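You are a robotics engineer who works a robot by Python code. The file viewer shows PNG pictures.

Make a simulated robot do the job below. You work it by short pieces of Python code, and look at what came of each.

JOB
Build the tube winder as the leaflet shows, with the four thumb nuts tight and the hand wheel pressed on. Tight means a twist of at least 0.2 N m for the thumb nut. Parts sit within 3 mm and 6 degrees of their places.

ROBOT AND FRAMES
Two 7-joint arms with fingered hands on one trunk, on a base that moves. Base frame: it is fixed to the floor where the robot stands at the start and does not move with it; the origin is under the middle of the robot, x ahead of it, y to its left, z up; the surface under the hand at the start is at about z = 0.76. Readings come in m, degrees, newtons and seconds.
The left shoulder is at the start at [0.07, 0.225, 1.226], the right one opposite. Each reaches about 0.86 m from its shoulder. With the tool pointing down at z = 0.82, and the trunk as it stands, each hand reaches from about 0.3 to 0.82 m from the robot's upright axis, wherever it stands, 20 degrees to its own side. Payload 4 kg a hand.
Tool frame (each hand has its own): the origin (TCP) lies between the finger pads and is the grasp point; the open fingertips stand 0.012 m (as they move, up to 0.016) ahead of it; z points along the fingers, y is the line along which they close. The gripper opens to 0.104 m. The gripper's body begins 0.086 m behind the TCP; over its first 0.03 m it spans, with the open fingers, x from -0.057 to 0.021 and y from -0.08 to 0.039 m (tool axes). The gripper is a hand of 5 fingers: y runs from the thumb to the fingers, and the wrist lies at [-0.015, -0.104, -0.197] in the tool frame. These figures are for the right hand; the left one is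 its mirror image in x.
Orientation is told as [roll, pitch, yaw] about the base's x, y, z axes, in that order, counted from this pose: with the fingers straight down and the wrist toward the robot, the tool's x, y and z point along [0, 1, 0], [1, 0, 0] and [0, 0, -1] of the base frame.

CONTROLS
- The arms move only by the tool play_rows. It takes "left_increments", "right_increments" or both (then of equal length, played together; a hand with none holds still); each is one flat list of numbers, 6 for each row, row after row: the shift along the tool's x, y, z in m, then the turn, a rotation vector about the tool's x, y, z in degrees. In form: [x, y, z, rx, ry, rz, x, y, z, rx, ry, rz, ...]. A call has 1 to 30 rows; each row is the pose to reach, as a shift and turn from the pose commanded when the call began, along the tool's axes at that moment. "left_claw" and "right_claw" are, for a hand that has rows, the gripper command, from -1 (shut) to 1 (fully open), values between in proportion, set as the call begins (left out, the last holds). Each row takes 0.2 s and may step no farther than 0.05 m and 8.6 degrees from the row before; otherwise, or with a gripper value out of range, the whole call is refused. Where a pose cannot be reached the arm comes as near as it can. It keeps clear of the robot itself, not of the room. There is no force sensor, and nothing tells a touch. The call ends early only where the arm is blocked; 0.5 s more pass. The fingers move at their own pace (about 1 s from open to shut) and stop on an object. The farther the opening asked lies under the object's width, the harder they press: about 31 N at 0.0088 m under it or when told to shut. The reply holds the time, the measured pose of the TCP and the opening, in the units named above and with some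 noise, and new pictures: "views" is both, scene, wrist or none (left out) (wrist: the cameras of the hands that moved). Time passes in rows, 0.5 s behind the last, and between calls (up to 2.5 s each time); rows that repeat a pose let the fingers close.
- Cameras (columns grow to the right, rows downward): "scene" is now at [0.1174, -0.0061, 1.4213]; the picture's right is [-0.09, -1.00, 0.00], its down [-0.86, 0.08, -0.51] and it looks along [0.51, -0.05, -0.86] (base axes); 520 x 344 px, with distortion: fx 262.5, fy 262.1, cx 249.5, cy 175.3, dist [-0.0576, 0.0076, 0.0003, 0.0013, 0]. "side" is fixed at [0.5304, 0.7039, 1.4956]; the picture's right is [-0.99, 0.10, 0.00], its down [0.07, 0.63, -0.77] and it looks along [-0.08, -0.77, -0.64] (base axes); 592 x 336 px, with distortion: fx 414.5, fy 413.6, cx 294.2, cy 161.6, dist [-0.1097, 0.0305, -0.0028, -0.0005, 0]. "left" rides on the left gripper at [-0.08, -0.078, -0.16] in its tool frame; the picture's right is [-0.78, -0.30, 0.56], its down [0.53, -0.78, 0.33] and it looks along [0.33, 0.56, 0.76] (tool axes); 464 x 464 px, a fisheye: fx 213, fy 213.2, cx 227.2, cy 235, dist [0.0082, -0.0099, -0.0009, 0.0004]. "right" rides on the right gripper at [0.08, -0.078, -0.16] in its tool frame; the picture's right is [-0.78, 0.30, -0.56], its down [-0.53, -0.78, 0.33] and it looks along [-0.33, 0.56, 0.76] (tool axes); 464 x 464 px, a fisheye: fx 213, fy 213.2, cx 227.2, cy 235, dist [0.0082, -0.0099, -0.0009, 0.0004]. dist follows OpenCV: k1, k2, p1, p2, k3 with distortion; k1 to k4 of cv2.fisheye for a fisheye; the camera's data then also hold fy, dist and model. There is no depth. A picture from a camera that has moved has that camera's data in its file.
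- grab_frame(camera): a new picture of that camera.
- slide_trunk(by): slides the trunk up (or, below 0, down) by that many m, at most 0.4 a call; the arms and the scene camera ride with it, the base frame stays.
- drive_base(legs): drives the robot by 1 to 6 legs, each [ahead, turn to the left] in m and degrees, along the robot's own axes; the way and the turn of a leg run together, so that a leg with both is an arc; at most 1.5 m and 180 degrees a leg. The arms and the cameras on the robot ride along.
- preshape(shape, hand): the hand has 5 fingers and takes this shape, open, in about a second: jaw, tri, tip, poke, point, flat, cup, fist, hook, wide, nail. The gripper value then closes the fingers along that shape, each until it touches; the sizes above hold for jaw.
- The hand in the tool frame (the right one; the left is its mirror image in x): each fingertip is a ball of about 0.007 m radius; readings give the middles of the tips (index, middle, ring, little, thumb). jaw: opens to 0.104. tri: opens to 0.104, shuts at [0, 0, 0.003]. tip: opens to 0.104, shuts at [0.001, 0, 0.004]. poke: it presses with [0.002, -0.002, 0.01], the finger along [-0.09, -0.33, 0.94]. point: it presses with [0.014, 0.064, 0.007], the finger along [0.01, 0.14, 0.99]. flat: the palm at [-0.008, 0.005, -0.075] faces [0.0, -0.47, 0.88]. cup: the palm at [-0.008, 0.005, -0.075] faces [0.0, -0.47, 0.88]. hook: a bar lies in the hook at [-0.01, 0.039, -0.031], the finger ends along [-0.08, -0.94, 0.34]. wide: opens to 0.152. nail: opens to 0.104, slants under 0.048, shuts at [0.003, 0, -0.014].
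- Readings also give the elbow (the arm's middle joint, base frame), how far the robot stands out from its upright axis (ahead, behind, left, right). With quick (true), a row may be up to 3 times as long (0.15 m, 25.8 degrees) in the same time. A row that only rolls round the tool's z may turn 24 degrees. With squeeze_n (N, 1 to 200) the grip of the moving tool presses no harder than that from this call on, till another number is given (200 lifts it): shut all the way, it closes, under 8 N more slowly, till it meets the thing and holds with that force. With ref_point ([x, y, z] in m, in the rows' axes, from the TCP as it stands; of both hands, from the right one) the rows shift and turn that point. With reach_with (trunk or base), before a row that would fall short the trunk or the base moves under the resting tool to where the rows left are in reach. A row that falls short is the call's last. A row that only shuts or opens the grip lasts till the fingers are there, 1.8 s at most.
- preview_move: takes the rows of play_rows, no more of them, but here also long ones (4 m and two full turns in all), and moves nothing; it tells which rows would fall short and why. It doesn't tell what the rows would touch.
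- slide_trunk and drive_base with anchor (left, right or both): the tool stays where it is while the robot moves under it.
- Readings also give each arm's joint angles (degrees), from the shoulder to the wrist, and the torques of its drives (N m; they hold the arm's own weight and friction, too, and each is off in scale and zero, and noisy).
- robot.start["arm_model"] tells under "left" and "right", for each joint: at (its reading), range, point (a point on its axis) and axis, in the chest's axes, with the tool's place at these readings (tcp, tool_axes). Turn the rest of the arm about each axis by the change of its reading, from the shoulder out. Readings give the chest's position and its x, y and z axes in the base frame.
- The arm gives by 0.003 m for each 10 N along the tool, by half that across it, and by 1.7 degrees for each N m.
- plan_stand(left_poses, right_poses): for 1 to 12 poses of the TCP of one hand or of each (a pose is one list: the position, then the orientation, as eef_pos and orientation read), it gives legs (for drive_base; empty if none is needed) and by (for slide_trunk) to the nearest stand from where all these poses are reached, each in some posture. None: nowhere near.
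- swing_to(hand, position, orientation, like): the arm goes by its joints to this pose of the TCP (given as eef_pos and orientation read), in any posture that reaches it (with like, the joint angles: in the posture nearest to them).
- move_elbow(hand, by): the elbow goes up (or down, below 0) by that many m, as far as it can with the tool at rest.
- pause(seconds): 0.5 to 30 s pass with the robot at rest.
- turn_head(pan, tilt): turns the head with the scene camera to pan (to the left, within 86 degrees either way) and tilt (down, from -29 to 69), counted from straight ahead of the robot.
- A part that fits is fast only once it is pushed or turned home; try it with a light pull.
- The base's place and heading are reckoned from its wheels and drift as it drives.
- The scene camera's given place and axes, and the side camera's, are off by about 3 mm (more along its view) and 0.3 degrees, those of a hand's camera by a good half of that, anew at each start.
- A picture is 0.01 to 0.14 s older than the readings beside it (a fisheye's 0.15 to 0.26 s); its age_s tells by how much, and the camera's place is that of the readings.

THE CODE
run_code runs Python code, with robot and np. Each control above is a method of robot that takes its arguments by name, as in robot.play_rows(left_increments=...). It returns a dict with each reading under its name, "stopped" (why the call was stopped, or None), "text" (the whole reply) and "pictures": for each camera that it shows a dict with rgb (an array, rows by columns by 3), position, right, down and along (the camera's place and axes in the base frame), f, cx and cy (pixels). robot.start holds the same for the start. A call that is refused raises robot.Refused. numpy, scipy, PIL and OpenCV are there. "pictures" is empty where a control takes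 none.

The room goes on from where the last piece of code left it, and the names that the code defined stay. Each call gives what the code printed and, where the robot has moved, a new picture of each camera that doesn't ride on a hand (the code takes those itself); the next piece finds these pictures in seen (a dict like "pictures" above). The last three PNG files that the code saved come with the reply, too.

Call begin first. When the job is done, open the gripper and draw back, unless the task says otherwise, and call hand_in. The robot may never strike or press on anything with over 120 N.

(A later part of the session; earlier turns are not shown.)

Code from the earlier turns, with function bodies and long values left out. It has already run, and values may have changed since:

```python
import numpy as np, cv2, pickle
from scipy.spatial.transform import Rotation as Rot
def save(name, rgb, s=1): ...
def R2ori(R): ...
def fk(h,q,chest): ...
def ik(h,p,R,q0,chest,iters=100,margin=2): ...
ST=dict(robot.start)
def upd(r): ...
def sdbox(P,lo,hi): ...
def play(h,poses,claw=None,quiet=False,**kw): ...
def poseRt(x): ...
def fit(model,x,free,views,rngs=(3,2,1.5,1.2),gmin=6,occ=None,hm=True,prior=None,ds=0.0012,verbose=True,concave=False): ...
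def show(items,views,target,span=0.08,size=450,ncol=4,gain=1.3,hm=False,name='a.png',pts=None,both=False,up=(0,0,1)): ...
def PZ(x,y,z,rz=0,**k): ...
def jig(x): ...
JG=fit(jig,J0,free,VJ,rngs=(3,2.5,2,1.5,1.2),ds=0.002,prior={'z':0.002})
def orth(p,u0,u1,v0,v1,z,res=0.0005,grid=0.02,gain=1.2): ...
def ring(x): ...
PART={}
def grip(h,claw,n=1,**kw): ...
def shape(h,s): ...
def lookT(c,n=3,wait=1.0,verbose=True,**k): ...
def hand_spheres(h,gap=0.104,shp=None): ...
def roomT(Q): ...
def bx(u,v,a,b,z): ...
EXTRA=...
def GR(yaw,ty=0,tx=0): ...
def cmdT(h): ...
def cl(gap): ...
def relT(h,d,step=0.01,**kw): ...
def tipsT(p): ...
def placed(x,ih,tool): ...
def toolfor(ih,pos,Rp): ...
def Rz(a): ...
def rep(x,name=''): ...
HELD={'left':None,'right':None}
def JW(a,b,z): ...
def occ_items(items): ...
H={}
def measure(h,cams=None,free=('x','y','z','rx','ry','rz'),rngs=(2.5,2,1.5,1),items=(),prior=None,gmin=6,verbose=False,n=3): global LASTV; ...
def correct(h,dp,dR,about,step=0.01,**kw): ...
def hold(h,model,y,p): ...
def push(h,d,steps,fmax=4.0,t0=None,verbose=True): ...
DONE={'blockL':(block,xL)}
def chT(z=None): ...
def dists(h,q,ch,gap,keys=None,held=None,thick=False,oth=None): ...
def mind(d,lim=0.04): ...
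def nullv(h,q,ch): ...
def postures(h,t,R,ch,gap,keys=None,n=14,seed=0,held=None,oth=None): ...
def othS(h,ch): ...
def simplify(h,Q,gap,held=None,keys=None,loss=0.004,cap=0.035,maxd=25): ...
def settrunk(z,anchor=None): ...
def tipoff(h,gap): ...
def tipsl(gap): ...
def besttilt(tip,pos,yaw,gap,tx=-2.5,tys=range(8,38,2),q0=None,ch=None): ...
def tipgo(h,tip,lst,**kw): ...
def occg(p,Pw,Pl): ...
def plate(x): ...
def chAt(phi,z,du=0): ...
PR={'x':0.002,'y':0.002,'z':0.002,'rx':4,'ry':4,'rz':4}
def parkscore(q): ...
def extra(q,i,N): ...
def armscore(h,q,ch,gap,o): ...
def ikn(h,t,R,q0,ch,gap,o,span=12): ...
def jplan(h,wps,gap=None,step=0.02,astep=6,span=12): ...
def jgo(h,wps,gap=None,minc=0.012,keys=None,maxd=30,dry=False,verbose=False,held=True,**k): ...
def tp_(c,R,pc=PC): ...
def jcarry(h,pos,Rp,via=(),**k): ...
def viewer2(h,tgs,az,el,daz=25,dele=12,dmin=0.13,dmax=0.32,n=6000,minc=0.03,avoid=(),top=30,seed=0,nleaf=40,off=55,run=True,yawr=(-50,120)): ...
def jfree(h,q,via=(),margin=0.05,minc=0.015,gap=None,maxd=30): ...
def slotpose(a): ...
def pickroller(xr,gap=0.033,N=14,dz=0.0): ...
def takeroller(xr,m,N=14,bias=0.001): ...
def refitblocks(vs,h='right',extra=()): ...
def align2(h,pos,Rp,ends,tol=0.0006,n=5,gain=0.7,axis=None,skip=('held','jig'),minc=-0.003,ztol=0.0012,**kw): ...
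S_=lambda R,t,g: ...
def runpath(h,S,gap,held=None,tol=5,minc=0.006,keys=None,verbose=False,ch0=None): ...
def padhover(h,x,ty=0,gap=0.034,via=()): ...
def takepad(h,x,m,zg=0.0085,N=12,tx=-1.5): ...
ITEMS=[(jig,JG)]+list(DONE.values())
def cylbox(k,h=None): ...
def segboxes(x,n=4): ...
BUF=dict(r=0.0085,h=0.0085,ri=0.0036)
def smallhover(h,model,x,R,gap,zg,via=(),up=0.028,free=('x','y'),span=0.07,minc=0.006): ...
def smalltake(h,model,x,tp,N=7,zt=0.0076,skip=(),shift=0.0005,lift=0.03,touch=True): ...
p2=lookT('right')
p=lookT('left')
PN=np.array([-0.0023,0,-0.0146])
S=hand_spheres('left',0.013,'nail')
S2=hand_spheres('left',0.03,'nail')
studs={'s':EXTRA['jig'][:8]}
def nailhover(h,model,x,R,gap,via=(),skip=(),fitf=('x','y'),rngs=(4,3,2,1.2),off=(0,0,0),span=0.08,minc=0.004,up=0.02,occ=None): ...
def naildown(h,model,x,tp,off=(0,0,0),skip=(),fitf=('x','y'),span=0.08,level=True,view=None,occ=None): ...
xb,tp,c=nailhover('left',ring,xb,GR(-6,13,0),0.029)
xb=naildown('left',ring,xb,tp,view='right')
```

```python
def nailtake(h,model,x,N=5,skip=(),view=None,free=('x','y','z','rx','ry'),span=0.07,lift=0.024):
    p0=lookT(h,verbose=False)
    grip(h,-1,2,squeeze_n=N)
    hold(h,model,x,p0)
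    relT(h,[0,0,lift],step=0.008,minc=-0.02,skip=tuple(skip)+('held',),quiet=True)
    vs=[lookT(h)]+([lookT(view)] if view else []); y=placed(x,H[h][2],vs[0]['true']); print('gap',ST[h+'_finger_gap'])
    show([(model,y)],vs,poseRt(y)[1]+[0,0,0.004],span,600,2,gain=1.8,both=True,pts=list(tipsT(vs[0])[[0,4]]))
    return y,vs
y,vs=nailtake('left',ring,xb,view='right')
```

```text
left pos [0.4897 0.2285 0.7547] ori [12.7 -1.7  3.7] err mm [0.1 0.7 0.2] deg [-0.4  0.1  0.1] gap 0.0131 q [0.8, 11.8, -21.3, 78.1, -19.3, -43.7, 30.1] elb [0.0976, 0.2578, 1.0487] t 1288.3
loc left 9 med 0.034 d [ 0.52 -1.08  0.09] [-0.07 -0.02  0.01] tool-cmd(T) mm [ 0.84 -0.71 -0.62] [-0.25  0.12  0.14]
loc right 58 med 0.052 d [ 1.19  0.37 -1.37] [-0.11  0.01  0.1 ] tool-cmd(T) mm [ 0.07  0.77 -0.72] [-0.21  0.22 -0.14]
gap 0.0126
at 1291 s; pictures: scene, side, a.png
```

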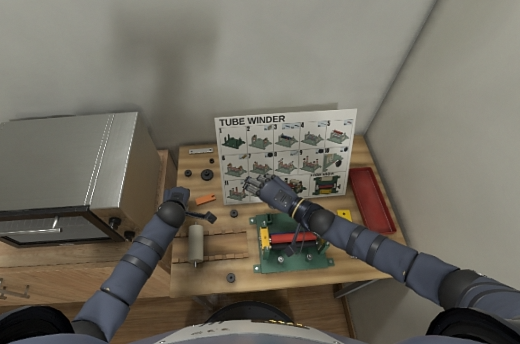

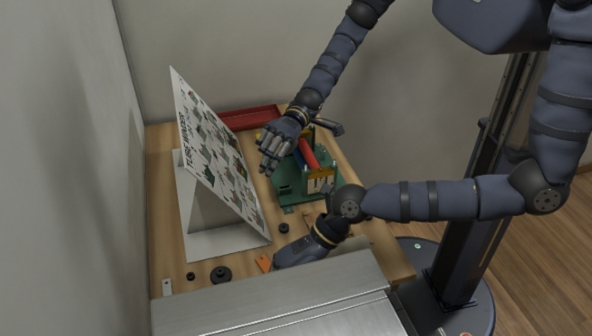

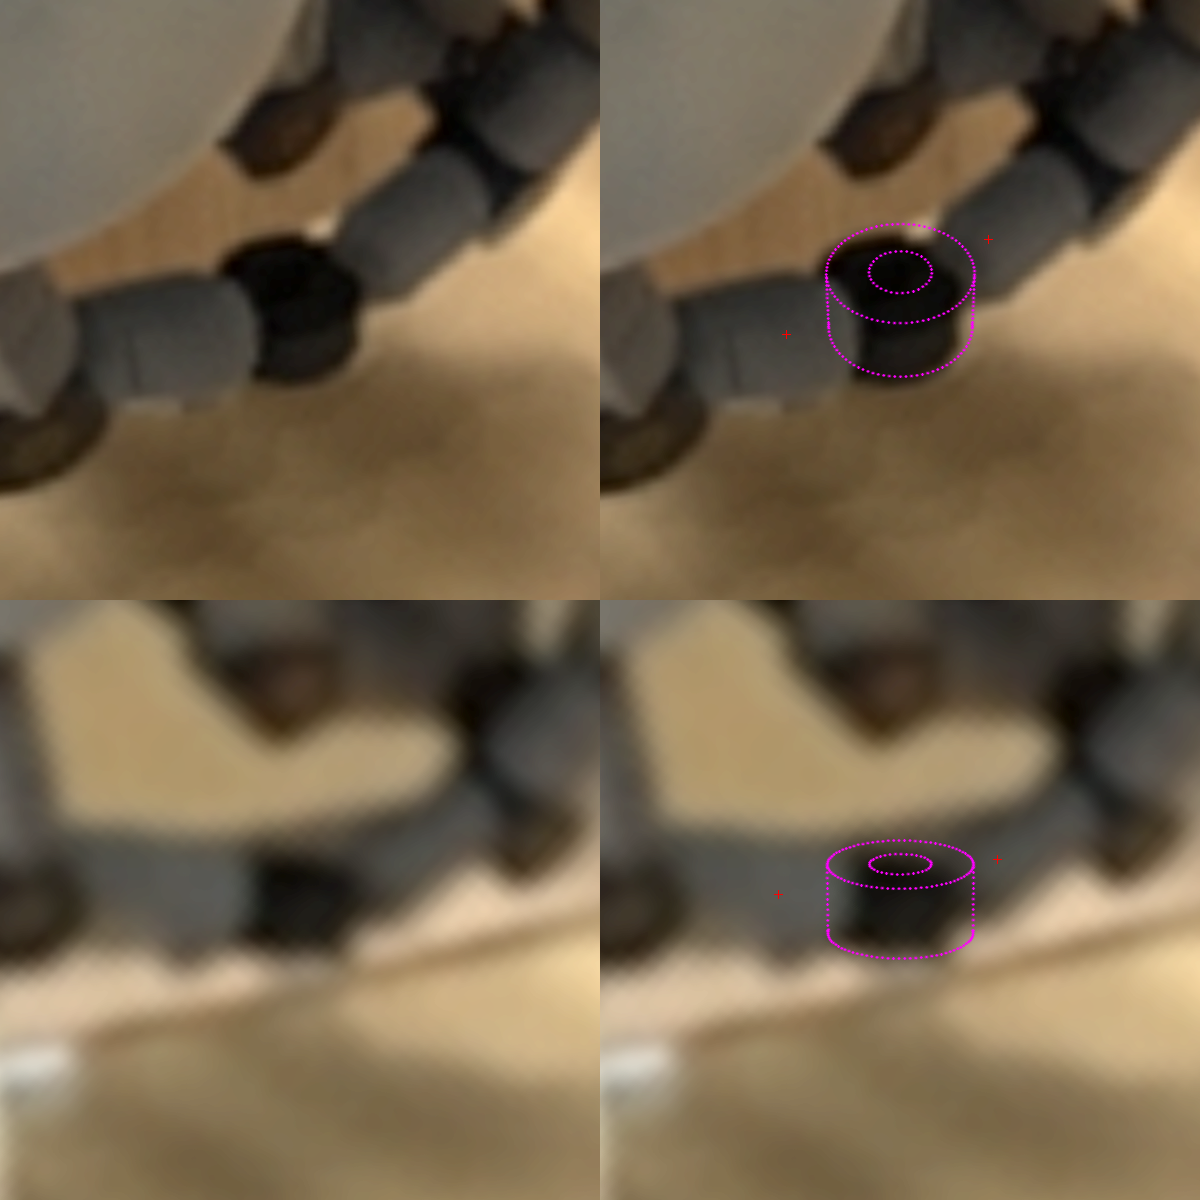

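```python
pr=poseRt(DONE['padR'][1])[1]; pl=poseRt(DONE['padL'][1])[1]; print(pr,pl)
seatBR=np.array([pr[0],pr[1],0.8469]); seatBL=np.array([pl[0],pl[1],0.8468])
ih=H['left'][2]; RpB=Rz(-86)
tl=toolfor(ih,seatBR+[0,0,0.02],RpB); print(np.round(tl[0],3),np.round(R2ori(tl[1]),1))
q,e=ik('left',*tl,[50,20,-90,80,50,-30,0],chT()); print(e,np.round(q),mind(dists('left',q,chT(),0.013)))
tg=[seatBR+[0,0,0.002],seatBR+[0,0,0.012]]
q=viewer2('right',tg,-140,18,daz=15,dele=10,avoid=[toolfor(ih,seatBR+[0,0.1,0.05],RpB),toolfor(ih,seatBR,RpB)],run=False)
```

```text
[ 0.3781 -0.2806  0.834 ] [ 0.3779 -0.113   0.8338]
[ 0.384 -0.281  0.86 ] [ 12.8  -1.7 -91.7]
4.667931780901241e-06 [ 46.  -2. -96.  74.  34. -37.   1.] {'jig': 20, 'black': 28}
viewer d 0.132 az -130 el 12 at [ 0.486 -0.339  0.917] [-26. -69.  59.] [  0.  23.  -3.  55. -27.  73.  37.]
at 1291 s; pictures: none, as the robot has not moved
```

```python
jfree('right',q)
wps=[toolfor(ih,[0.50,0.10,0.88],Rz(-10)),toolfor(ih,[0.43,-0.03,0.93],Rz(-55)),toolfor(ih,[0.385,-0.17,0.925],RpB),toolfor(ih,seatBR+[0,0.0,0.06],RpB),toolfor(ih,seatBR+[0,0,0.02],RpB)]
jgo('left',wps,step=0.03,astep=8,minc=0.008)
vs=[lookT('left'),lookT('right')]; y=placed(H['left'][1],H['left'][2],vs[0]['true']); print(ST['left_finger_gap'])
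show([(ring,y),DONE['padR']],vs,seatBR+[0,0,0.015],0.07,600,2,gain=1.8,both=True)
```

```text
path clearance mm {'jig': (40, 6)}
right at [ 0.486 -0.339  0.917] [-26.2 -69.4  59.4] q [0.3, 22.9, -3.3, 54.8, -26.5, 73.1, 36.3] chest 1.3713 {}
path clearance mm {'table': (22, 0), 'jig': (20, 20), 'rolls': (23, 0), 'black': (28, 20), 'fork1': (33, 0), 'self': (38, 19), 'arm': (35, 19)}
  end q [ 41.  -2. -90.  73.  33. -40.  -6.] elbow [0.319 0.129 1.125] ik 0.0
left at [ 0.384 -0.281  0.86 ] [ 12.8  -1.7 -91.7] q [39.9, -2.1, -88.4, 73.8, 31.7, -40.3, -6.5] chest 1.3721 {'jig': 19, 'black': 28}
loc left 38 med 0.037 d [ 0.57 -0.04 -0.09] [-0.05 -0.05 -0.01] tool-cmd(T) mm [0.58 0.35 0.06] [-0.16 -0.05  0.28]
loc right 65 med 0.064 d [0.58 1.84 1.53] [-0.02  0.02  0.01] tool-cmd(T) mm [0.62 1.9  0.18] [-0.11  0.07 -0.21]
0.0121
at 1302 s; pictures: scene, side, a.png
```

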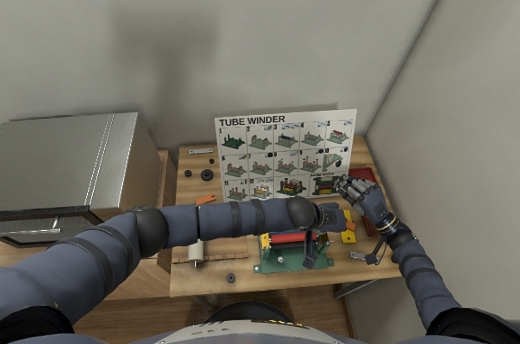

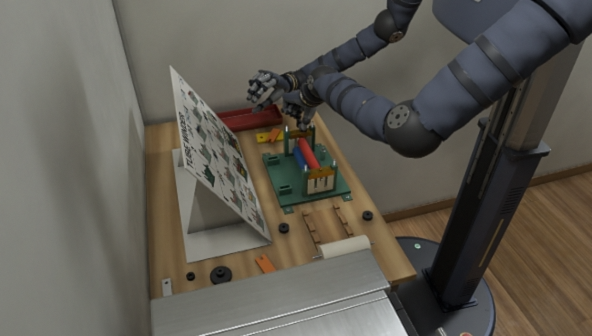

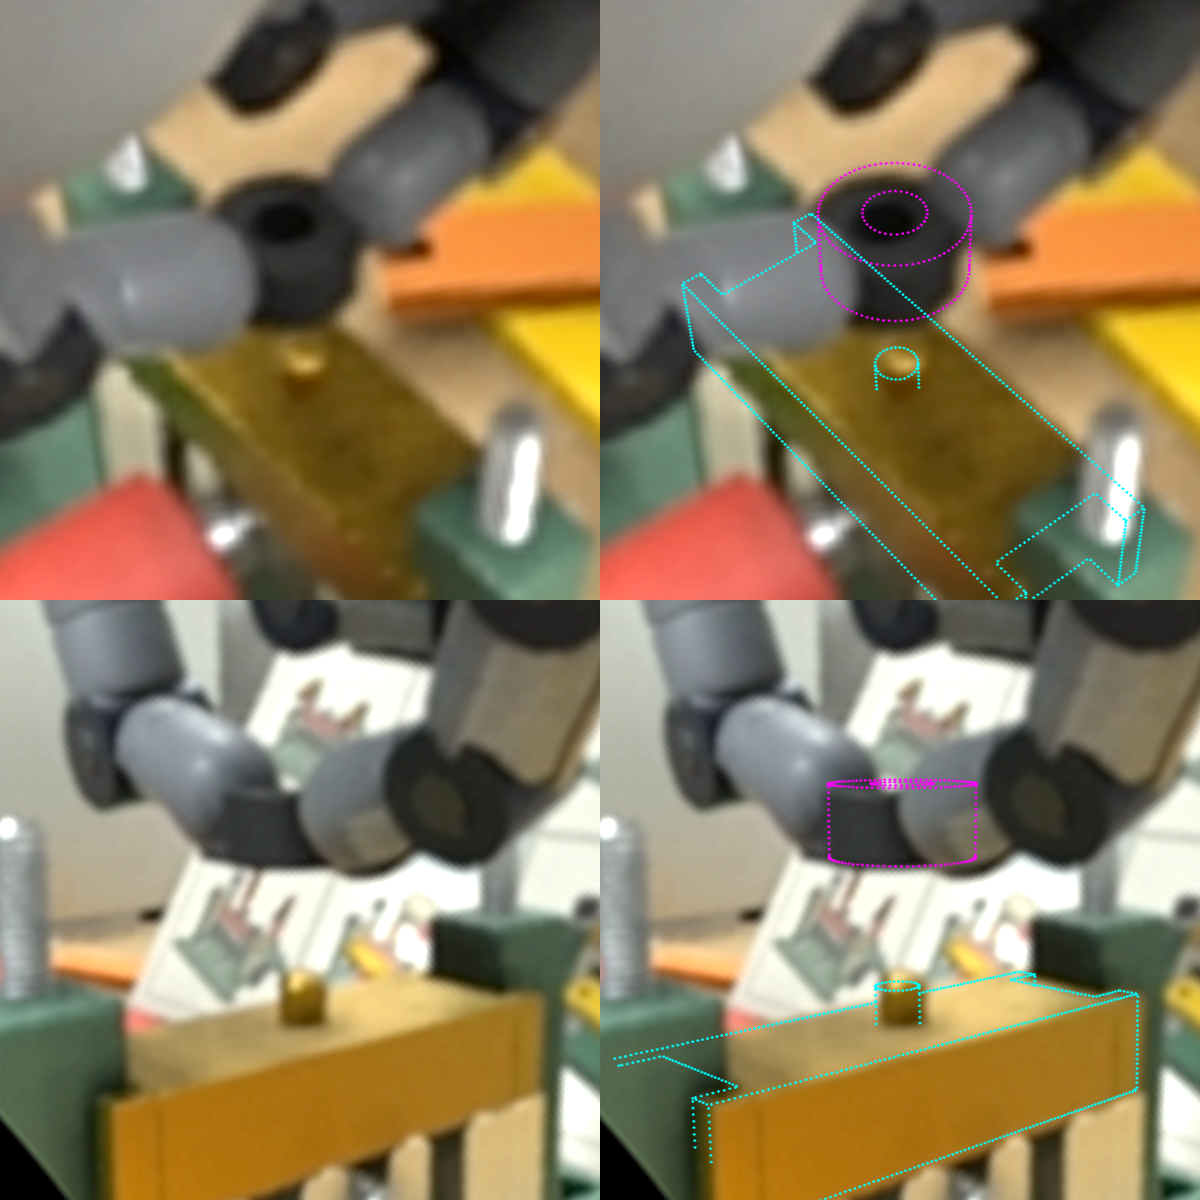

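```python
m_,x_,ih=H['left']; H['left']=(m_,x_,(ih[0]+[0,-0.0013,0.0005],ih[1]))
KB=dict(items=ITEMS,rngs=(3,2,1.2),free=('x','y','z','rx','ry'),prior={'x':0.002,'y':0.002,'z':0.001,'rx':4,'ry':4},verbose=False)
y,vs,chg=measure('left',**KB); rep(y); print(chg)
show([(ring,y),DONE['padR']],vs,seatBR+[0,0,0.015],0.07,600,2,gain=1.8,both=True)
```

```text
at [ 378.75 -278.83  866.22] rpy [ -0.84  -0.54 -85.72]
0.00031774392133167604
at 1303 s; pictures: scene, side, a.png
```

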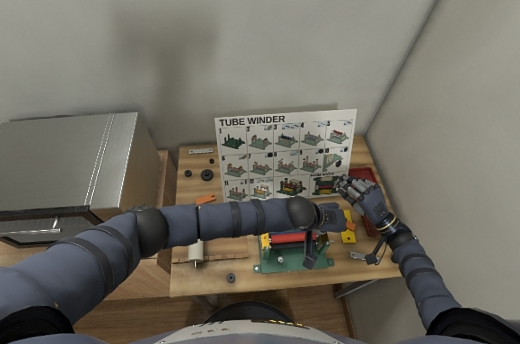

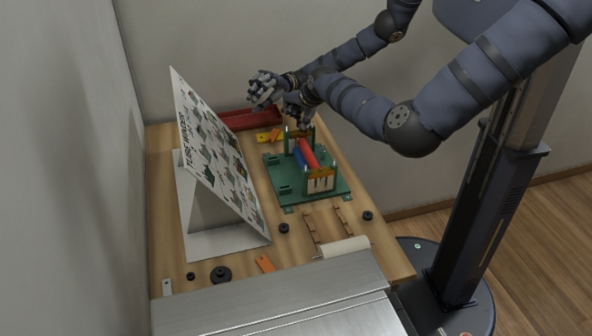

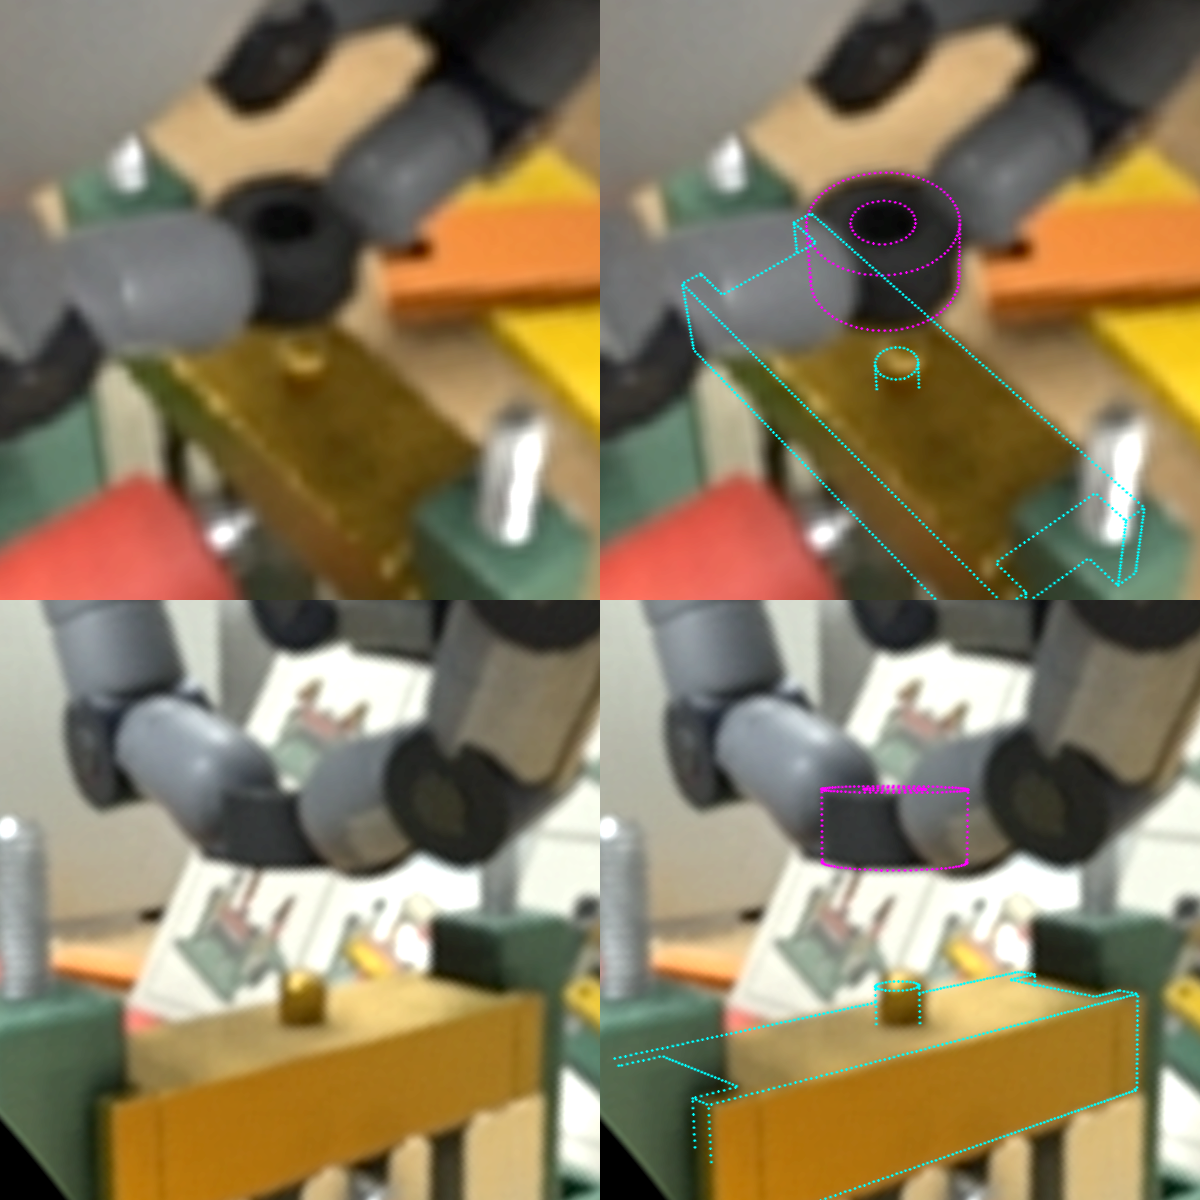

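```python
seatBR=np.array([0.3780,-0.2811,0.8469])
ok,y,vs=align2('left',seatBR+[0,0,0.008],RpB,[[0,0,0]],tol=0.0005,axis=2,**KB)
if ok:
    print(push('left',[0,0,-1],[0.002,0.0015,0.0015,0.001,0.001,0.001,0.001,0.001],fmax=2.5))
    y,vs,chg=measure('left',**KB); rep(y); print(chg)
show([(ring,y),DONE['padR']],vs,seatBR+[0,0,0.008],0.07,600,2,gain=1.8,both=True)
```

```text
need mm [ -0.75  -2.32 -11.28] deg [ 0.8  -1.07  0.  ] ends [[-0.8, -2.3, -11.3]] in-hand 0.04 [38, 65]
  need mm [-0.75  0.46  0.21] deg [-0.5   0.34  0.  ] ends [[-0.7, 0.5, 0.2]] in-hand 0.24 [37, 62]
  need mm [ 0.06 -0.23  0.05] deg [-1.38  0.73  0.  ] ends [[0.1, -0.2, 0.0]] in-hand 0.15 [37, 62]
  2.0 mm F [-0.3  0.7  1.2] lag [-1.3  0.  -0.6] gap 0.0121
  3.5 mm F [-0.2  0.1  0.3] lag [-0.8 -1.4 -0.7] gap 0.0121
  5.0 mm F [ 0.  -0.7 -0.5] lag [ 0.6 -0.8 -0.3] gap 0.0121
  6.0 mm F [-0.2 -0.7 -0.3] lag [-0.4 -0.6 -0. ] gap 0.0121
  7.0 mm F [-0.4 -0.3 -0.3] lag [-1.5 -0.3  0.5] gap 0.0122
  8.0 mm F [-0.7 -0.3 -2.3] lag [-1.5 -0.3  1.5] gap 0.0118
  9.0 mm F [-0.3 -2.1 -4.9] lag [-1.4 -0.3  2.4] gap 0.0117
(False, 0.009000000000000001)
 at [ 377.5  -281.8   847.55] rpy [  0.28   1.64 -85.71]
0.0004768305339367855
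at 1318 s; pictures: scene, side, a.png
```

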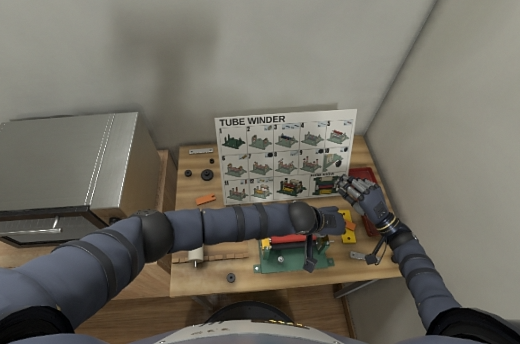

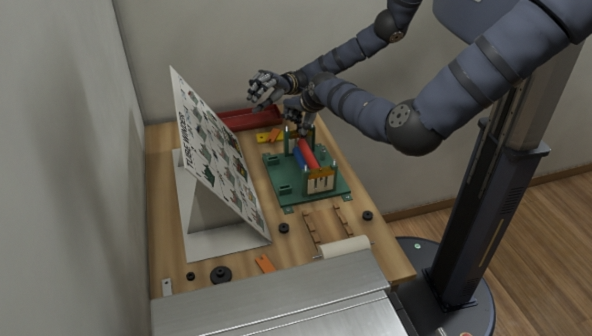

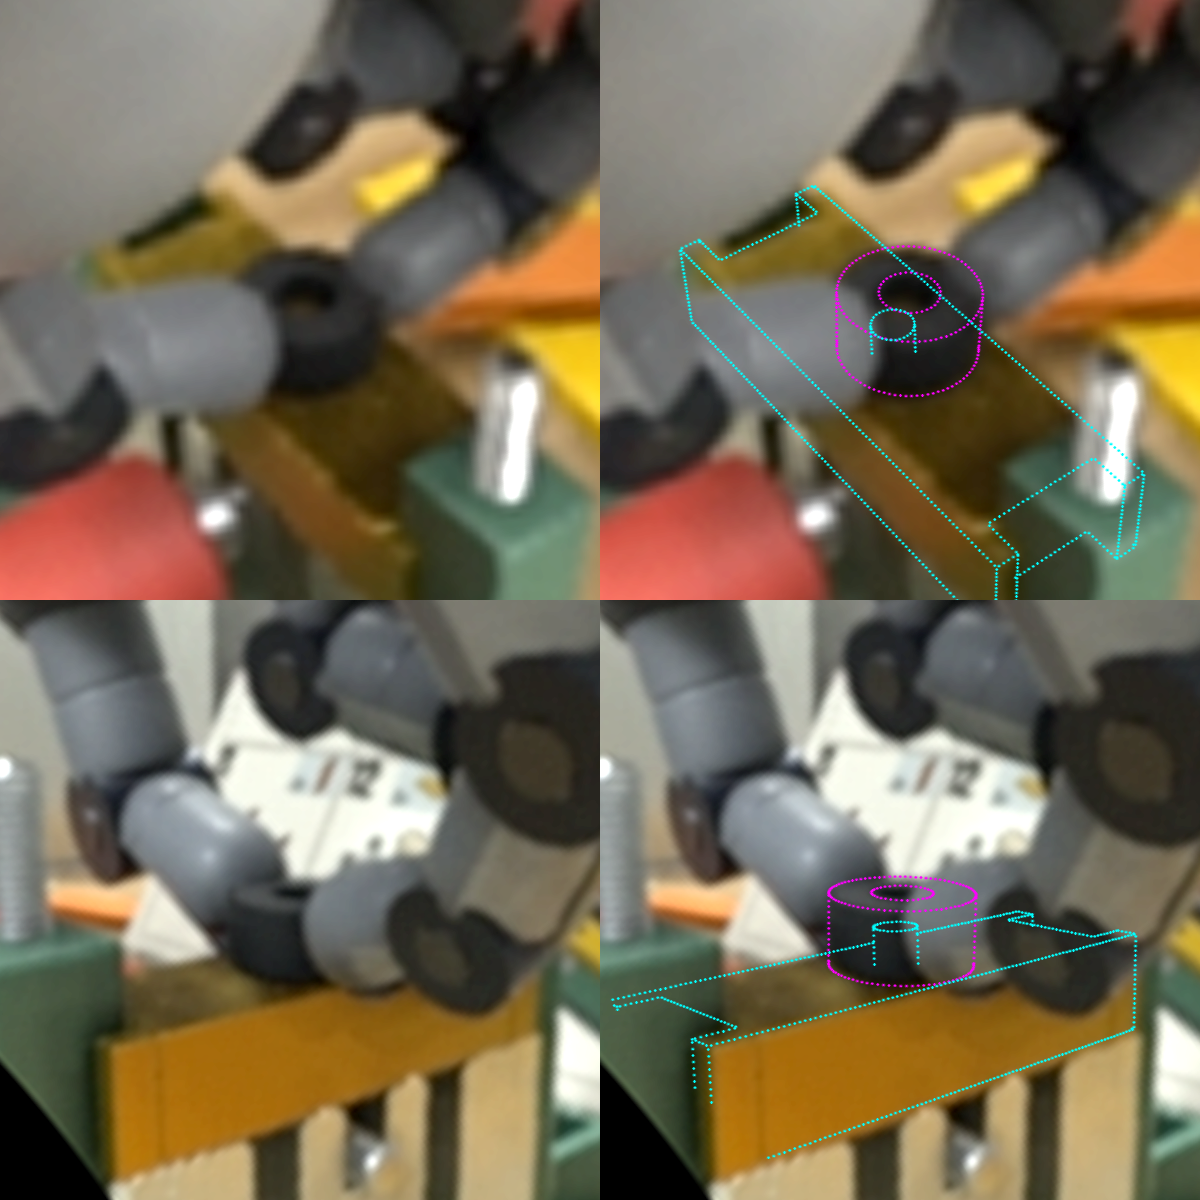

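```python
def release(h,gap,up=0.03,ease=0.001,skip=('jig','rolls','black','held')):
    if ease: relT(h,[0,0,ease],minc=-0.03,skip=skip,quiet=True)
    grip(h,cl(gap),2,quiet=True); HELD[h]=None; H[h]=None
    relT(h,[0,0,up],step=0.008,minc=-0.03,skip=skip,quiet=True)
release('left',0.027,0.035)
vs=[lookT('left'),lookT('right')]
y=PZ(*seatBR,**BUF); y=fit(ring,y,['x','y','z'],vs,rngs=(3,2,1.2),occ=occ_items(ITEMS))
show([(ring,y),DONE['padR']],vs,seatBR+[0,0,0.008],0.07,600,2,gain=1.8,both=True)
```

```text
loc left 43 med 0.038 d [ 1.64  0.31 -0.71] [-0.04 -0.06  0.  ] tool-cmd(T) mm [ 0.22  0.47 -0.48] [-0.17 -0.06  0.19]
loc right 76 med 0.068 d [0.46 1.77 1.59] [-0.07  0.01  0.  ] tool-cmd(T) mm [0.51 1.95 0.21] [-0.15  0.07 -0.22]
fit n 178 med 0.25 x=377.85(0.16) y=-281.37(0.16) z=847.19(0.10)
at 1324 s; pictures: scene, side, a.png
```

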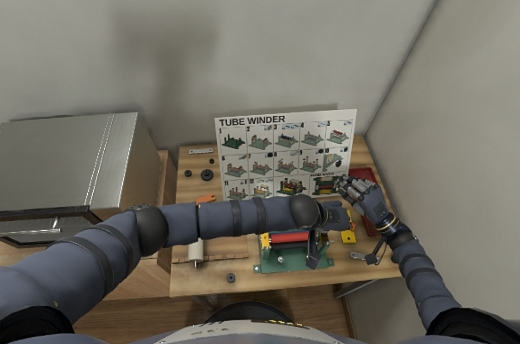

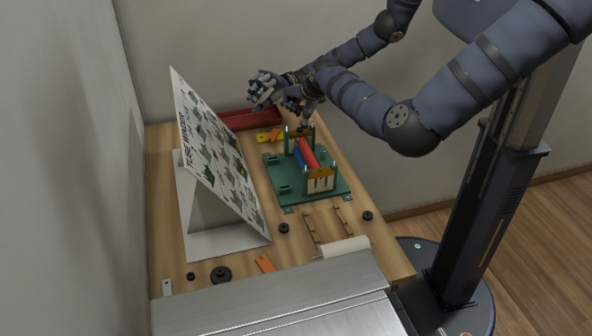

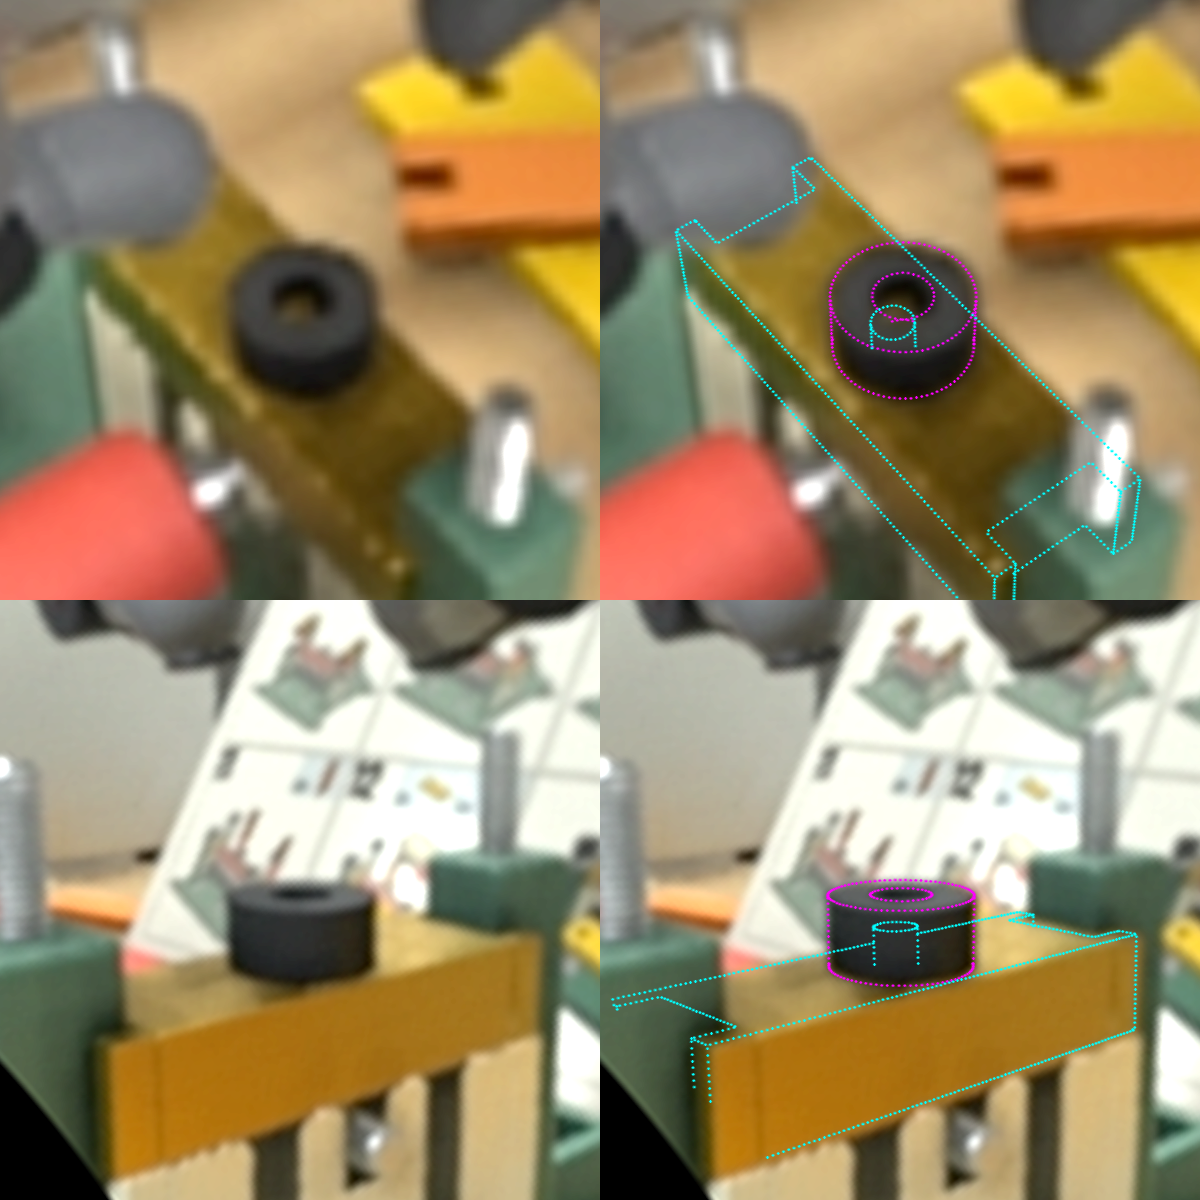

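```python
DONE['bufR']=(ring,dict(y)); ITEMS=[(jig,JG)]+list(DONE.values())
EXTRA['jig'].append(bx(y['x'],y['y'],0.0085,0.0085,0.8555))
x=PART['buf1'][1]; c=np.array([x['x'],x['y'],0.7685]); S=hand_spheres('left',0.029,'nail')
for ty in (0,7,13):
  for yaw in range(-90,-19,10):
    t,R=tp_(c,GR(yaw,ty,0),PN); d={kk:v-S[:,3] for kk,v in roomT(S[:,:3]@R.T+t).items() if kk not in ('buf1','table')}
    o=[]
    for z in (1.28,1.24,1.20):
        ch=chT(z); q,e=ik('left',t,R,[52,3,-23,30,55,-40,-57],ch,margin=6)
        if e<1e-3:
            for _ in range(3): q,e=ikn('left',t,R,q,ch,0.029,othS('left',ch))
            dd=dists('left',q,ch,0.029); o.append((z,int(q[3]),round(min(v[-14:].min() for v in dd.values())*1000)))
    print(ty,yaw,mind(d,0.02),o)
```

```text
0 -90 {} []
0 -80 {'bar1': 18} []
0 -70 {'wheel': 18, 'bar1': 15} [(1.2, 14, 38)]
0 -60 {'wheel': 11, 'bar1': 13} [(1.24, 11, 45), (1.2, 34, 33)]
0 -50 {'wheel': 5, 'bar1': 13} [(1.24, 31, 42), (1.2, 43, 38)]
0 -40 {'leaf': 16, 'wheel': -1, 'bar1': 11} [(1.28, 24, 57), (1.24, 40, 48), (1.2, 50, 46)]
0 -30 {'leaf': -1, 'wheel': -4, 'bar1': 9} [(1.28, 33, 61), (1.24, 46, 56), (1.2, 55, 56)]
0 -20 {'leaf': -10, 'wheel': -5, 'bar1': 4} [(1.28, 38, 50), (1.24, 50, 45), (1.2, 58, 45)]
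7 -90 {} []
7 -80 {} [(1.2, 21, 33)]
7 -70 {'wheel': 17, 'bar1': 19} [(1.24, 19, 44), (1.2, 36, 34)]
7 -60 {'wheel': 10, 'bar1': 17} [(1.24, 33, 42), (1.2, 45, 37)]
7 -50 {'wheel': 4, 'bar1': 17} [(1.28, 26, 58), (1.24, 41, 47), (1.2, 51, 44)]
7 -40 {'leaf': 9, 'wheel': -1, 'bar1': 13} [(1.28, 34, 60), (1.24, 47, 56), (1.2, 55, 54)]
7 -30 {'leaf': -2, 'wheel': -4, 'bar1': 11} [(1.28, 38, 51), (1.24, 50, 48), (1.2, 58, 49)]
7 -20 {'leaf': -14, 'wheel': -5, 'bar1': 4} [(1.28, 41, 57), (1.24, 51, 55), (1.2, 59, 55)]
13 -90 {} [(1.2, 22, 31)]
13 -80 {} [(1.24, 20, 42), (1.2, 36, 32)]
13 -70 {'wheel': 17} [(1.24, 34, 40), (1.2, 45, 35)]
13 -60 {'wheel': 10} [(1.28, 27, 55), (1.24, 42, 45), (1.2, 51, 42)]
13 -50 {'wheel': 4, 'bar1': 19} [(1.28, 35, 58), (1.24, 47, 53), (1.2, 56, 49)]
13 -40 {'leaf': 6, 'wheel': -1, 'bar1': 15} [(1.28, 39, 52), (1.24, 51, 50), (1.2, 59, 52)]
13 -30 {'leaf': -6, 'wheel': -4, 'bar1': 11} [(1.28, 41, 57), (1.24, 52, 53), (1.2, 60, 52)]
13 -20 {'leaf': -15, 'wheel': -4, 'bar1': 5} [(1.28, 41, 53), (1.24, 52, 51), (1.2, 60, 50)]
at 1324 s; pictures: none, as the robot has not moved
```

```python
def tojoint(h,t,R,seed=None,gap=None,ch=None):
    ch=ch or chT(); gap=ST[h+'_finger_gap'] if gap is None else gap
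    q,e=ik(h,t,R,ST[h+'_joint angles'] if seed is None else seed,ch,margin=6)
    if e<1e-3:
        for _ in range(4): q,e=ikn(h,t,R,q,ch,gap,othS(h,ch))
    print(h,'ik',round(e,4),np.round(q),mind(dists(h,q,ch,gap,held=HELD[h],oth=othS(h,ch))))
    assert e<1e-3
    return q
def trunkto(z,anchor='both'):
    z0=ST['chest position'][2]
    for h in ('left','right'):
        t,R=cmdT(h); q=np.array(ST[h+'_joint angles'])
        for zz in np.linspace(z0,z,5)[1:]:
            q,e=ik(h,t,R,q,chT(zz),margin=3); d=mind(dists(h,q,chT(zz),ST[h+'_finger_gap']),0.025)
            if e>1e-3 or any(v<10 for k,v in d.items() if k in('self','rwall','oven','leaf','back')): raise RuntimeError('%s %s %s %s'%(h,zz,e,d))
    settrunk(z,anchor)
    for h in ('left','right'): print(h,np.round(ST[h+'_joint angles']),mind(dists(h,ST[h+'_joint angles'],chT(),ST[h+'_finger_gap'])))
t,R=cmdT('left'); jgo('left',[(t+[0,0.0,0.03],R),(t+[0.02,0.17,0.06],R),tp_([0.52,0.07,0.93],GR(-50,13,0),PN)],minc=0.01,step=0.03,astep=8)
qR=tojoint('right',*tp_([0.44,-0.36,0.97],GR(20,0,-20)),seed=[0,25,-5,110,30,-50,0]); jfree('right',qR)
trunkto(1.24)
```

```text
path clearance mm {'jig': (28, 0), 'arm': (35, 1)}
  end q [ 36.  46. -69. 105.  27. -47.  17.] elbow [0.272 0.39  1.179] ik 0.0
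left at [0.524 0.074 0.916] [ 13.  -0. -50.] q [35.0, 45.9, -68.1, 105.3, 26.9, -46.7, 16.5] chest 1.3713 {}
right ik 0.0 [-20.  32.   8. 117.  54. -43. -25.] {}
path clearance mm {}
right at [ 0.439 -0.36   0.973] [  0. -20.  20.] q [-20.2, 33.1, 6.7, 117.1, 52.8, -41.6, -23.4] chest 1.3705 {}
left pos [0.5065 0.1597 0.9168] ori [ 13.   -0.2 -40.6] err mm [-0.3  0.1  0.5] deg [-0.1 -0.2 -0.2] gap 0.0274 q [46.7, 51.1, -63.4, 120.0, 40.7, -62.4, 16.4] elb [0.2233, 0.4519, 1.0929] t 1334.7
right pos [ 0.4952 -0.283   0.9753] ori [ -0.3 -20.1  29.6] err mm [ 0.5 -0.5  2. ] deg [-0.2 -0.2 -0.1] gap 0.034 q [-14.0, 40.7, 15.7, 132.3, 54.6, -59.8, -6.4] elb [0.0911, -0.4735, 0.9971] t 1334.7
chest [0.0265, -0.0333, 1.2404] [-0.736, 0.204]
left [ 47.  51. -63. 120.  41. -62.  16.] {}
right [-14.  41.  16. 132.  55. -60.  -6.] {'rwall': 32}
at 1335 s; pictures: scene, side
```

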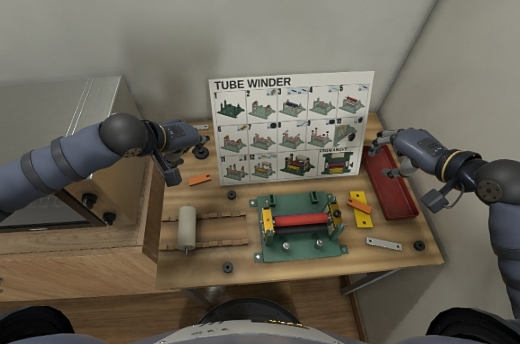

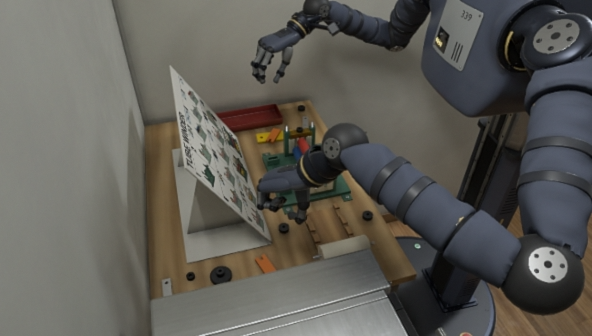

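```python
xb=dict(PART['buf1'][1]); xb.update(BUF); Rb=GR(-68,13,0); c=np.array([xb['x'],xb['y'],0.7685])
t,R=tp_(c+[0,0,0.02],Rb,PN)
ch=chT(); sols=postures('left',t,R,ch,0.029,n=6)
sols=[s for s in sols]; sols.sort(key=lambda s:s[1][2])
for s in sols[::6]: print(np.round(s[1]),{k:round(v[-14:].min()*1000) for k,v in s[2].items() if v[-14:].min()<0.07})
Q=jgo('left',[tp_([0.62,0.075,0.89],GR(-60,13,0),PN),tp_(c+[0,0,0.06],Rb,PN),tp_(c+[0,0,0.02],Rb,PN)],gap=0.029,dry=True,step=0.03,astep=8)
```

```text
[  80.   13. -143.   43.    5.   21.   83.] {'oven': 46}
[  77.   16. -130.   43.  -18.   22.   96.] {'oven': 38}
[  75.   17. -124.   43.  -30.   23.  102.] {'oven': 33}
[  73.   18. -116.   43.  -41.   24.  108.] {'oven': 29}
[  70.   20. -108.   43.  -53.   26.  112.] {'oven': 24}
[ 67.  20. -99.  43. -63.  29. 116.] {'oven': 19}
[ 64.  20. -90.  43. -74.  32. 118.] {'oven': 13}
[ 60.  20. -80.  43. -84.  35. 119.] {'oven': 7}
[ 57.  19. -69.  43. -93.  39. 120.] {'oven': 2}
[ 54.  18. -62.  43.  81. -42. -61.] {'oven': -2}
[ 51.  16. -51.  43.  72. -46. -62.] {'oven': -6}
[ 48.  13. -40.  43.  63. -49. -64.] {'oven': -7}
[  46.   10.  -30.   43. -125.   53.  113.] {'oven': 1}
[  44.    7.  -19.   43. -133.   56.  110.] {'oven': 13}
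[  43.    3.   -8.   43. -142.   59.  106.] {'oven': 29}
[  43.   -1.    2.   43. -151.   61.  102.] {'oven': 45, 'self': 67}
[  44.   -5.   13.   43. -159.   63.   98.] {'oven': 61, 'self': 58}
[ 46. -10.  28.  43.   9. -64. -89.] {'self': 50}
[ 51. -16.  50.  43.  -7. -65. -98.] {'self': 45}
path clearance mm {'back': (38, 8), 'table': (20, 9), 'oven': (32, 9), 'leaf': (7, 3), 'nut3': (37, 9), 'buf1': (15, 9), 'wheel': (25, 9), 'bar1': (35, 9)}
  end q [  75.   18. -122.   43.  148.  -23.  -77.] elbow [0.418 0.239 1.145] ik 0.0
at 1335 s; pictures: none, as the robot has not moved
```

```python
_play1=play
def armroom(h,q=None):
    q=np.array(ST[h+'_joint angles']) if q is None else q
    d=dists(h,q,chT(),ST[h+'_finger_gap'],keys=('oven','rwall','back','leaf','jig','rolls','cab')); d.pop('self')
    return min(v[-11:].min() for v in d.values())
def play(h,poses,claw=None,quiet=False,**kw):
    c0=armroom(h); r=_play1(h,poses,claw,quiet,**kw); c=armroom(h)
    if c<0.02 and c<c0-0.0003:
        ch=chT(); q=np.array(ST[h+'_joint angles']); t,R,pts,_=fk(h,q,ch); best=None
        for sg in (1,-1):
            q2,e=ik(h,t,R,q+sg*nullv(h,q,ch)*12,ch,margin=2); s=armroom(h,q2)
            if best is None or s>best[0]: best=(s,fk(h,q2,ch)[2][3][2]-pts[3][2])
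        print('  guard: arm clearance',round(c*1000),'->',round(best[0]*1000),'elbow by',round(best[1],3))
        if best[0]>c+0.002 and abs(best[1])>0.004: upd(robot.move_elbow(hand=h,by=float(best[1])))
        if armroom(h)<0.008: raise RuntimeError('arm too near')
    return r
xb,tp,c=nailhover('left',ring,xb,Rb,0.029,via=[tp_([0.60,0.09,0.90],GR(-55,13,0),PN),tp_([0.68,0.075,0.86],GR(-64,13,0),PN)],minc=0.008)
```

```text
path clearance mm {'back': (38, 10), 'table': (20, 10), 'oven': (33, 10), 'leaf': (24, 4), 'nut3': (37, 10), 'buf1': (15, 10), 'wheel': (25, 10), 'bar1': (35, 10)}
  end q [  75.   17. -123.   42.  149.  -23.  -77.] elbow [0.418 0.238 1.146] ik 0.0
left at [0.72  0.048 0.775] [ 13.   0. -68.] q [72.2, 18.5, -115.5, 42.0, 138.0, -24.3, -72.4] chest 1.2419 {'table': 20, 'oven': 29, 'buf1': 14, 'wheel': 24}
loc left 0 med 0 d [0. 0. 0.] [0. 0. 0.] tool-cmd(T) mm [-0.42  0.38  0.76] [-0.04  0.02  0.19]
[[722.1  26.1 788.1]
 [706.2  67.2 789.4]]
fit n 78 med 0.14 x=713.96(0.26) y=46.54(0.18)
at 1345 s; pictures: scene, side, a.png
```

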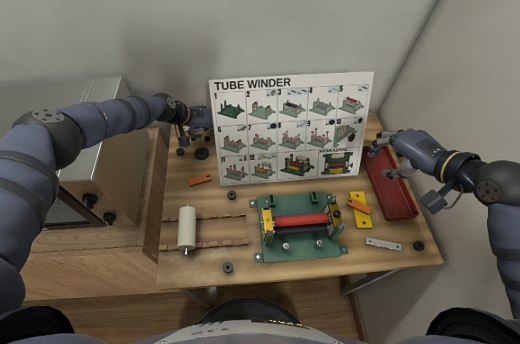

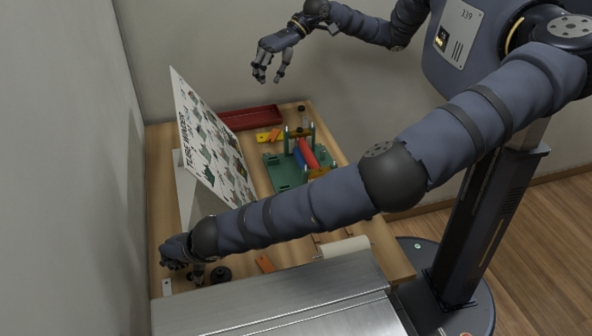

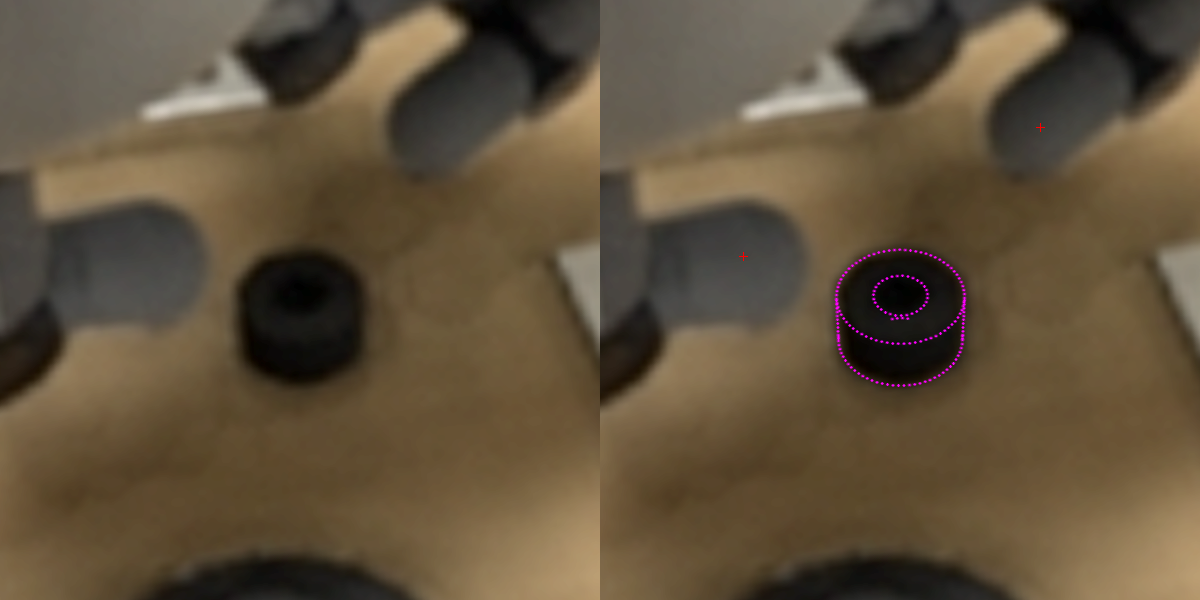

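```python
p=lookT('left')
img=orth(p,0.66,0.79,-0.03,0.10,0.761,res=0.0002,grid=0.01,gain=1.6)
print(type(img), getattr(img,'shape',None))
save('a.png',img)
S=hand_spheres('left',0.029,'nail'); t,R=tp_([xb['x'],xb['y'],0.7685],Rb,PN); C=S[:,:3]@R.T+t; low=C[:,2]-S[:,3]<0.768
print(np.round(np.c_[C[low],S[low,3]]*1000,1))
```

```text
loc left 0 med 0 d [0. 0. 0.] [0. 0. 0.] tool-cmd(T) mm [-0.43  0.38  0.74] [-0.04  0.03  0.19]
<class 'numpy.ndarray'> (650, 650, 3)
[[726.    3.4 775.3   7.7]
 [726.6   9.  769.4   7.5]
 [726.6   9.  769.4   7.5]
 [724.5  17.9 768.7   7.2]
 [722.4  26.8 768.    7. ]
 [698.1  87.1 772.1   8. ]
 [698.1  87.1 772.1   8. ]
 [703.1  77.2 770.3   7.5]
 [708.1  67.4 768.4   7. ]]
at 1346 s; pictures: scene, side, a.png
```

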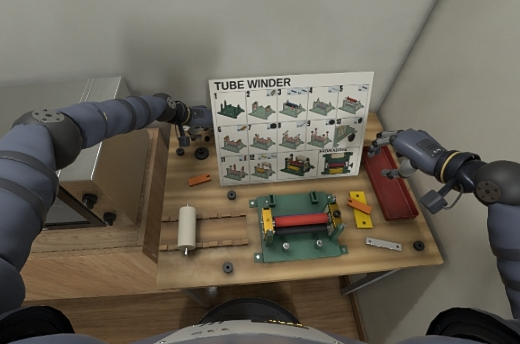

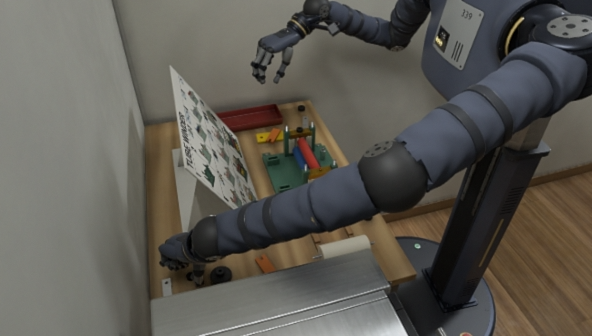

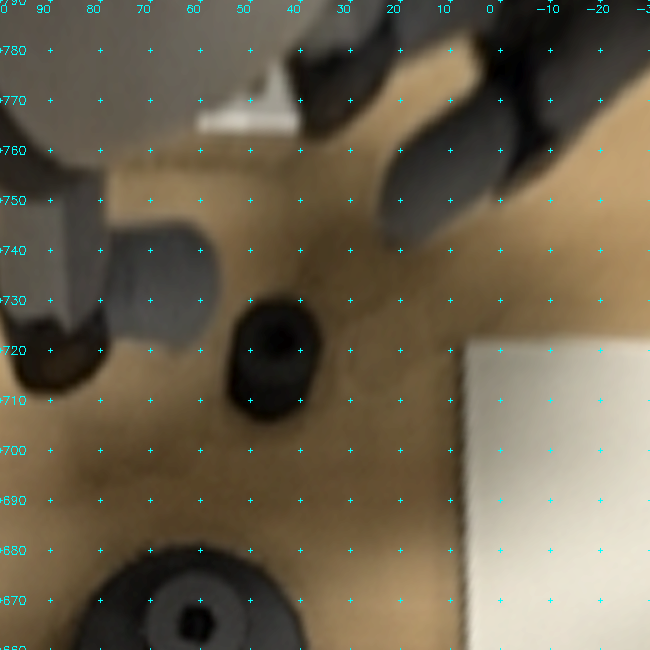

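```python
correct('left',np.zeros(3),Rz(4),tp.mean(0),minc=0.003)
p=lookT('left'); tp=tipsT(p)[[0,4]]
xb=naildown('left',ring,xb,tp,skip=('buf1',)); print(ST['left_joint angles'],armroom('left'))
```

```text
loc left 0 med 0 d [0. 0. 0.] [0. 0. 0.] tool-cmd(T) mm [ 0.81  0.56 -0.85] [ 0.08  0.09 -0.26]
loc left 0 med 0 d [0. 0. 0.] [0. 0. 0.] tool-cmd(T) mm [ 0.8   0.17 -0.03] [ 0.23  0.12 -0.1 ]
fit n 66 med 0.16 x=715.57(0.33) y=46.27(0.23)
miss [ 1.6  0.1 -0.8] [[723.2  26.2 774.3]
 [704.7  66.1 774.4]]
loc left 0 med 0 d [0. 0. 0.] [0. 0. 0.] tool-cmd(T) mm [-0.58 -0.23 -1.25] [ 0.25  0.12 -0.07]
fit n 67 med 0.15 x=713.53(0.33) y=46.16(0.21)
miss [-0.3  0.3  0.4] [[723.1  25.9 773. ]
 [704.6  65.8 773.2]]
  2.0 mm F [-0.1  0.2  0. ] lag [0.7 0.3 0.5] gap 0.0294
  3.0 mm F [ 0.3  0.  -0.8] lag [-0.2 -0.1  1.2] gap 0.0294
  4.0 mm F [ 0.9 -0.6 -1.9] lag [0.3 2.5 0.1] gap 0.0294
  guard: arm clearance 20 -> 22 elbow by 0.007
  5.0 mm F [ 0.2  0.1 -0.4] lag [ 1.2  0.8 -1.6] gap 0.0294
  6.0 mm F [ 0.  -0.1 -0. ] lag [ 1.2  0.9 -0.6] gap 0.0294
  7.0 mm F [ 0.3 -0.5 -1.2] lag [ 0.9  0.7 -0.2] gap 0.0293
  8.0 mm F [ 0.5 -0.3 -3.3] lag [0.9 0.4 0.4] gap 0.0296
loc left 0 med 0 d [0. 0. 0.] [0. 0. 0.] tool-cmd(T) mm [-0.51  0.09  1.77] [ 0.07  0.15 -0.13]
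[[723.2  26.2 768.1]
 [703.7  66.6 768.8]] part [713.5  46.2 768.5]
[68.6, 17.8, -112.5, 39.6, 137.3, -21.4, -71.9] 0.020152078204453763
at 1360 s; pictures: scene, side, a.png
```

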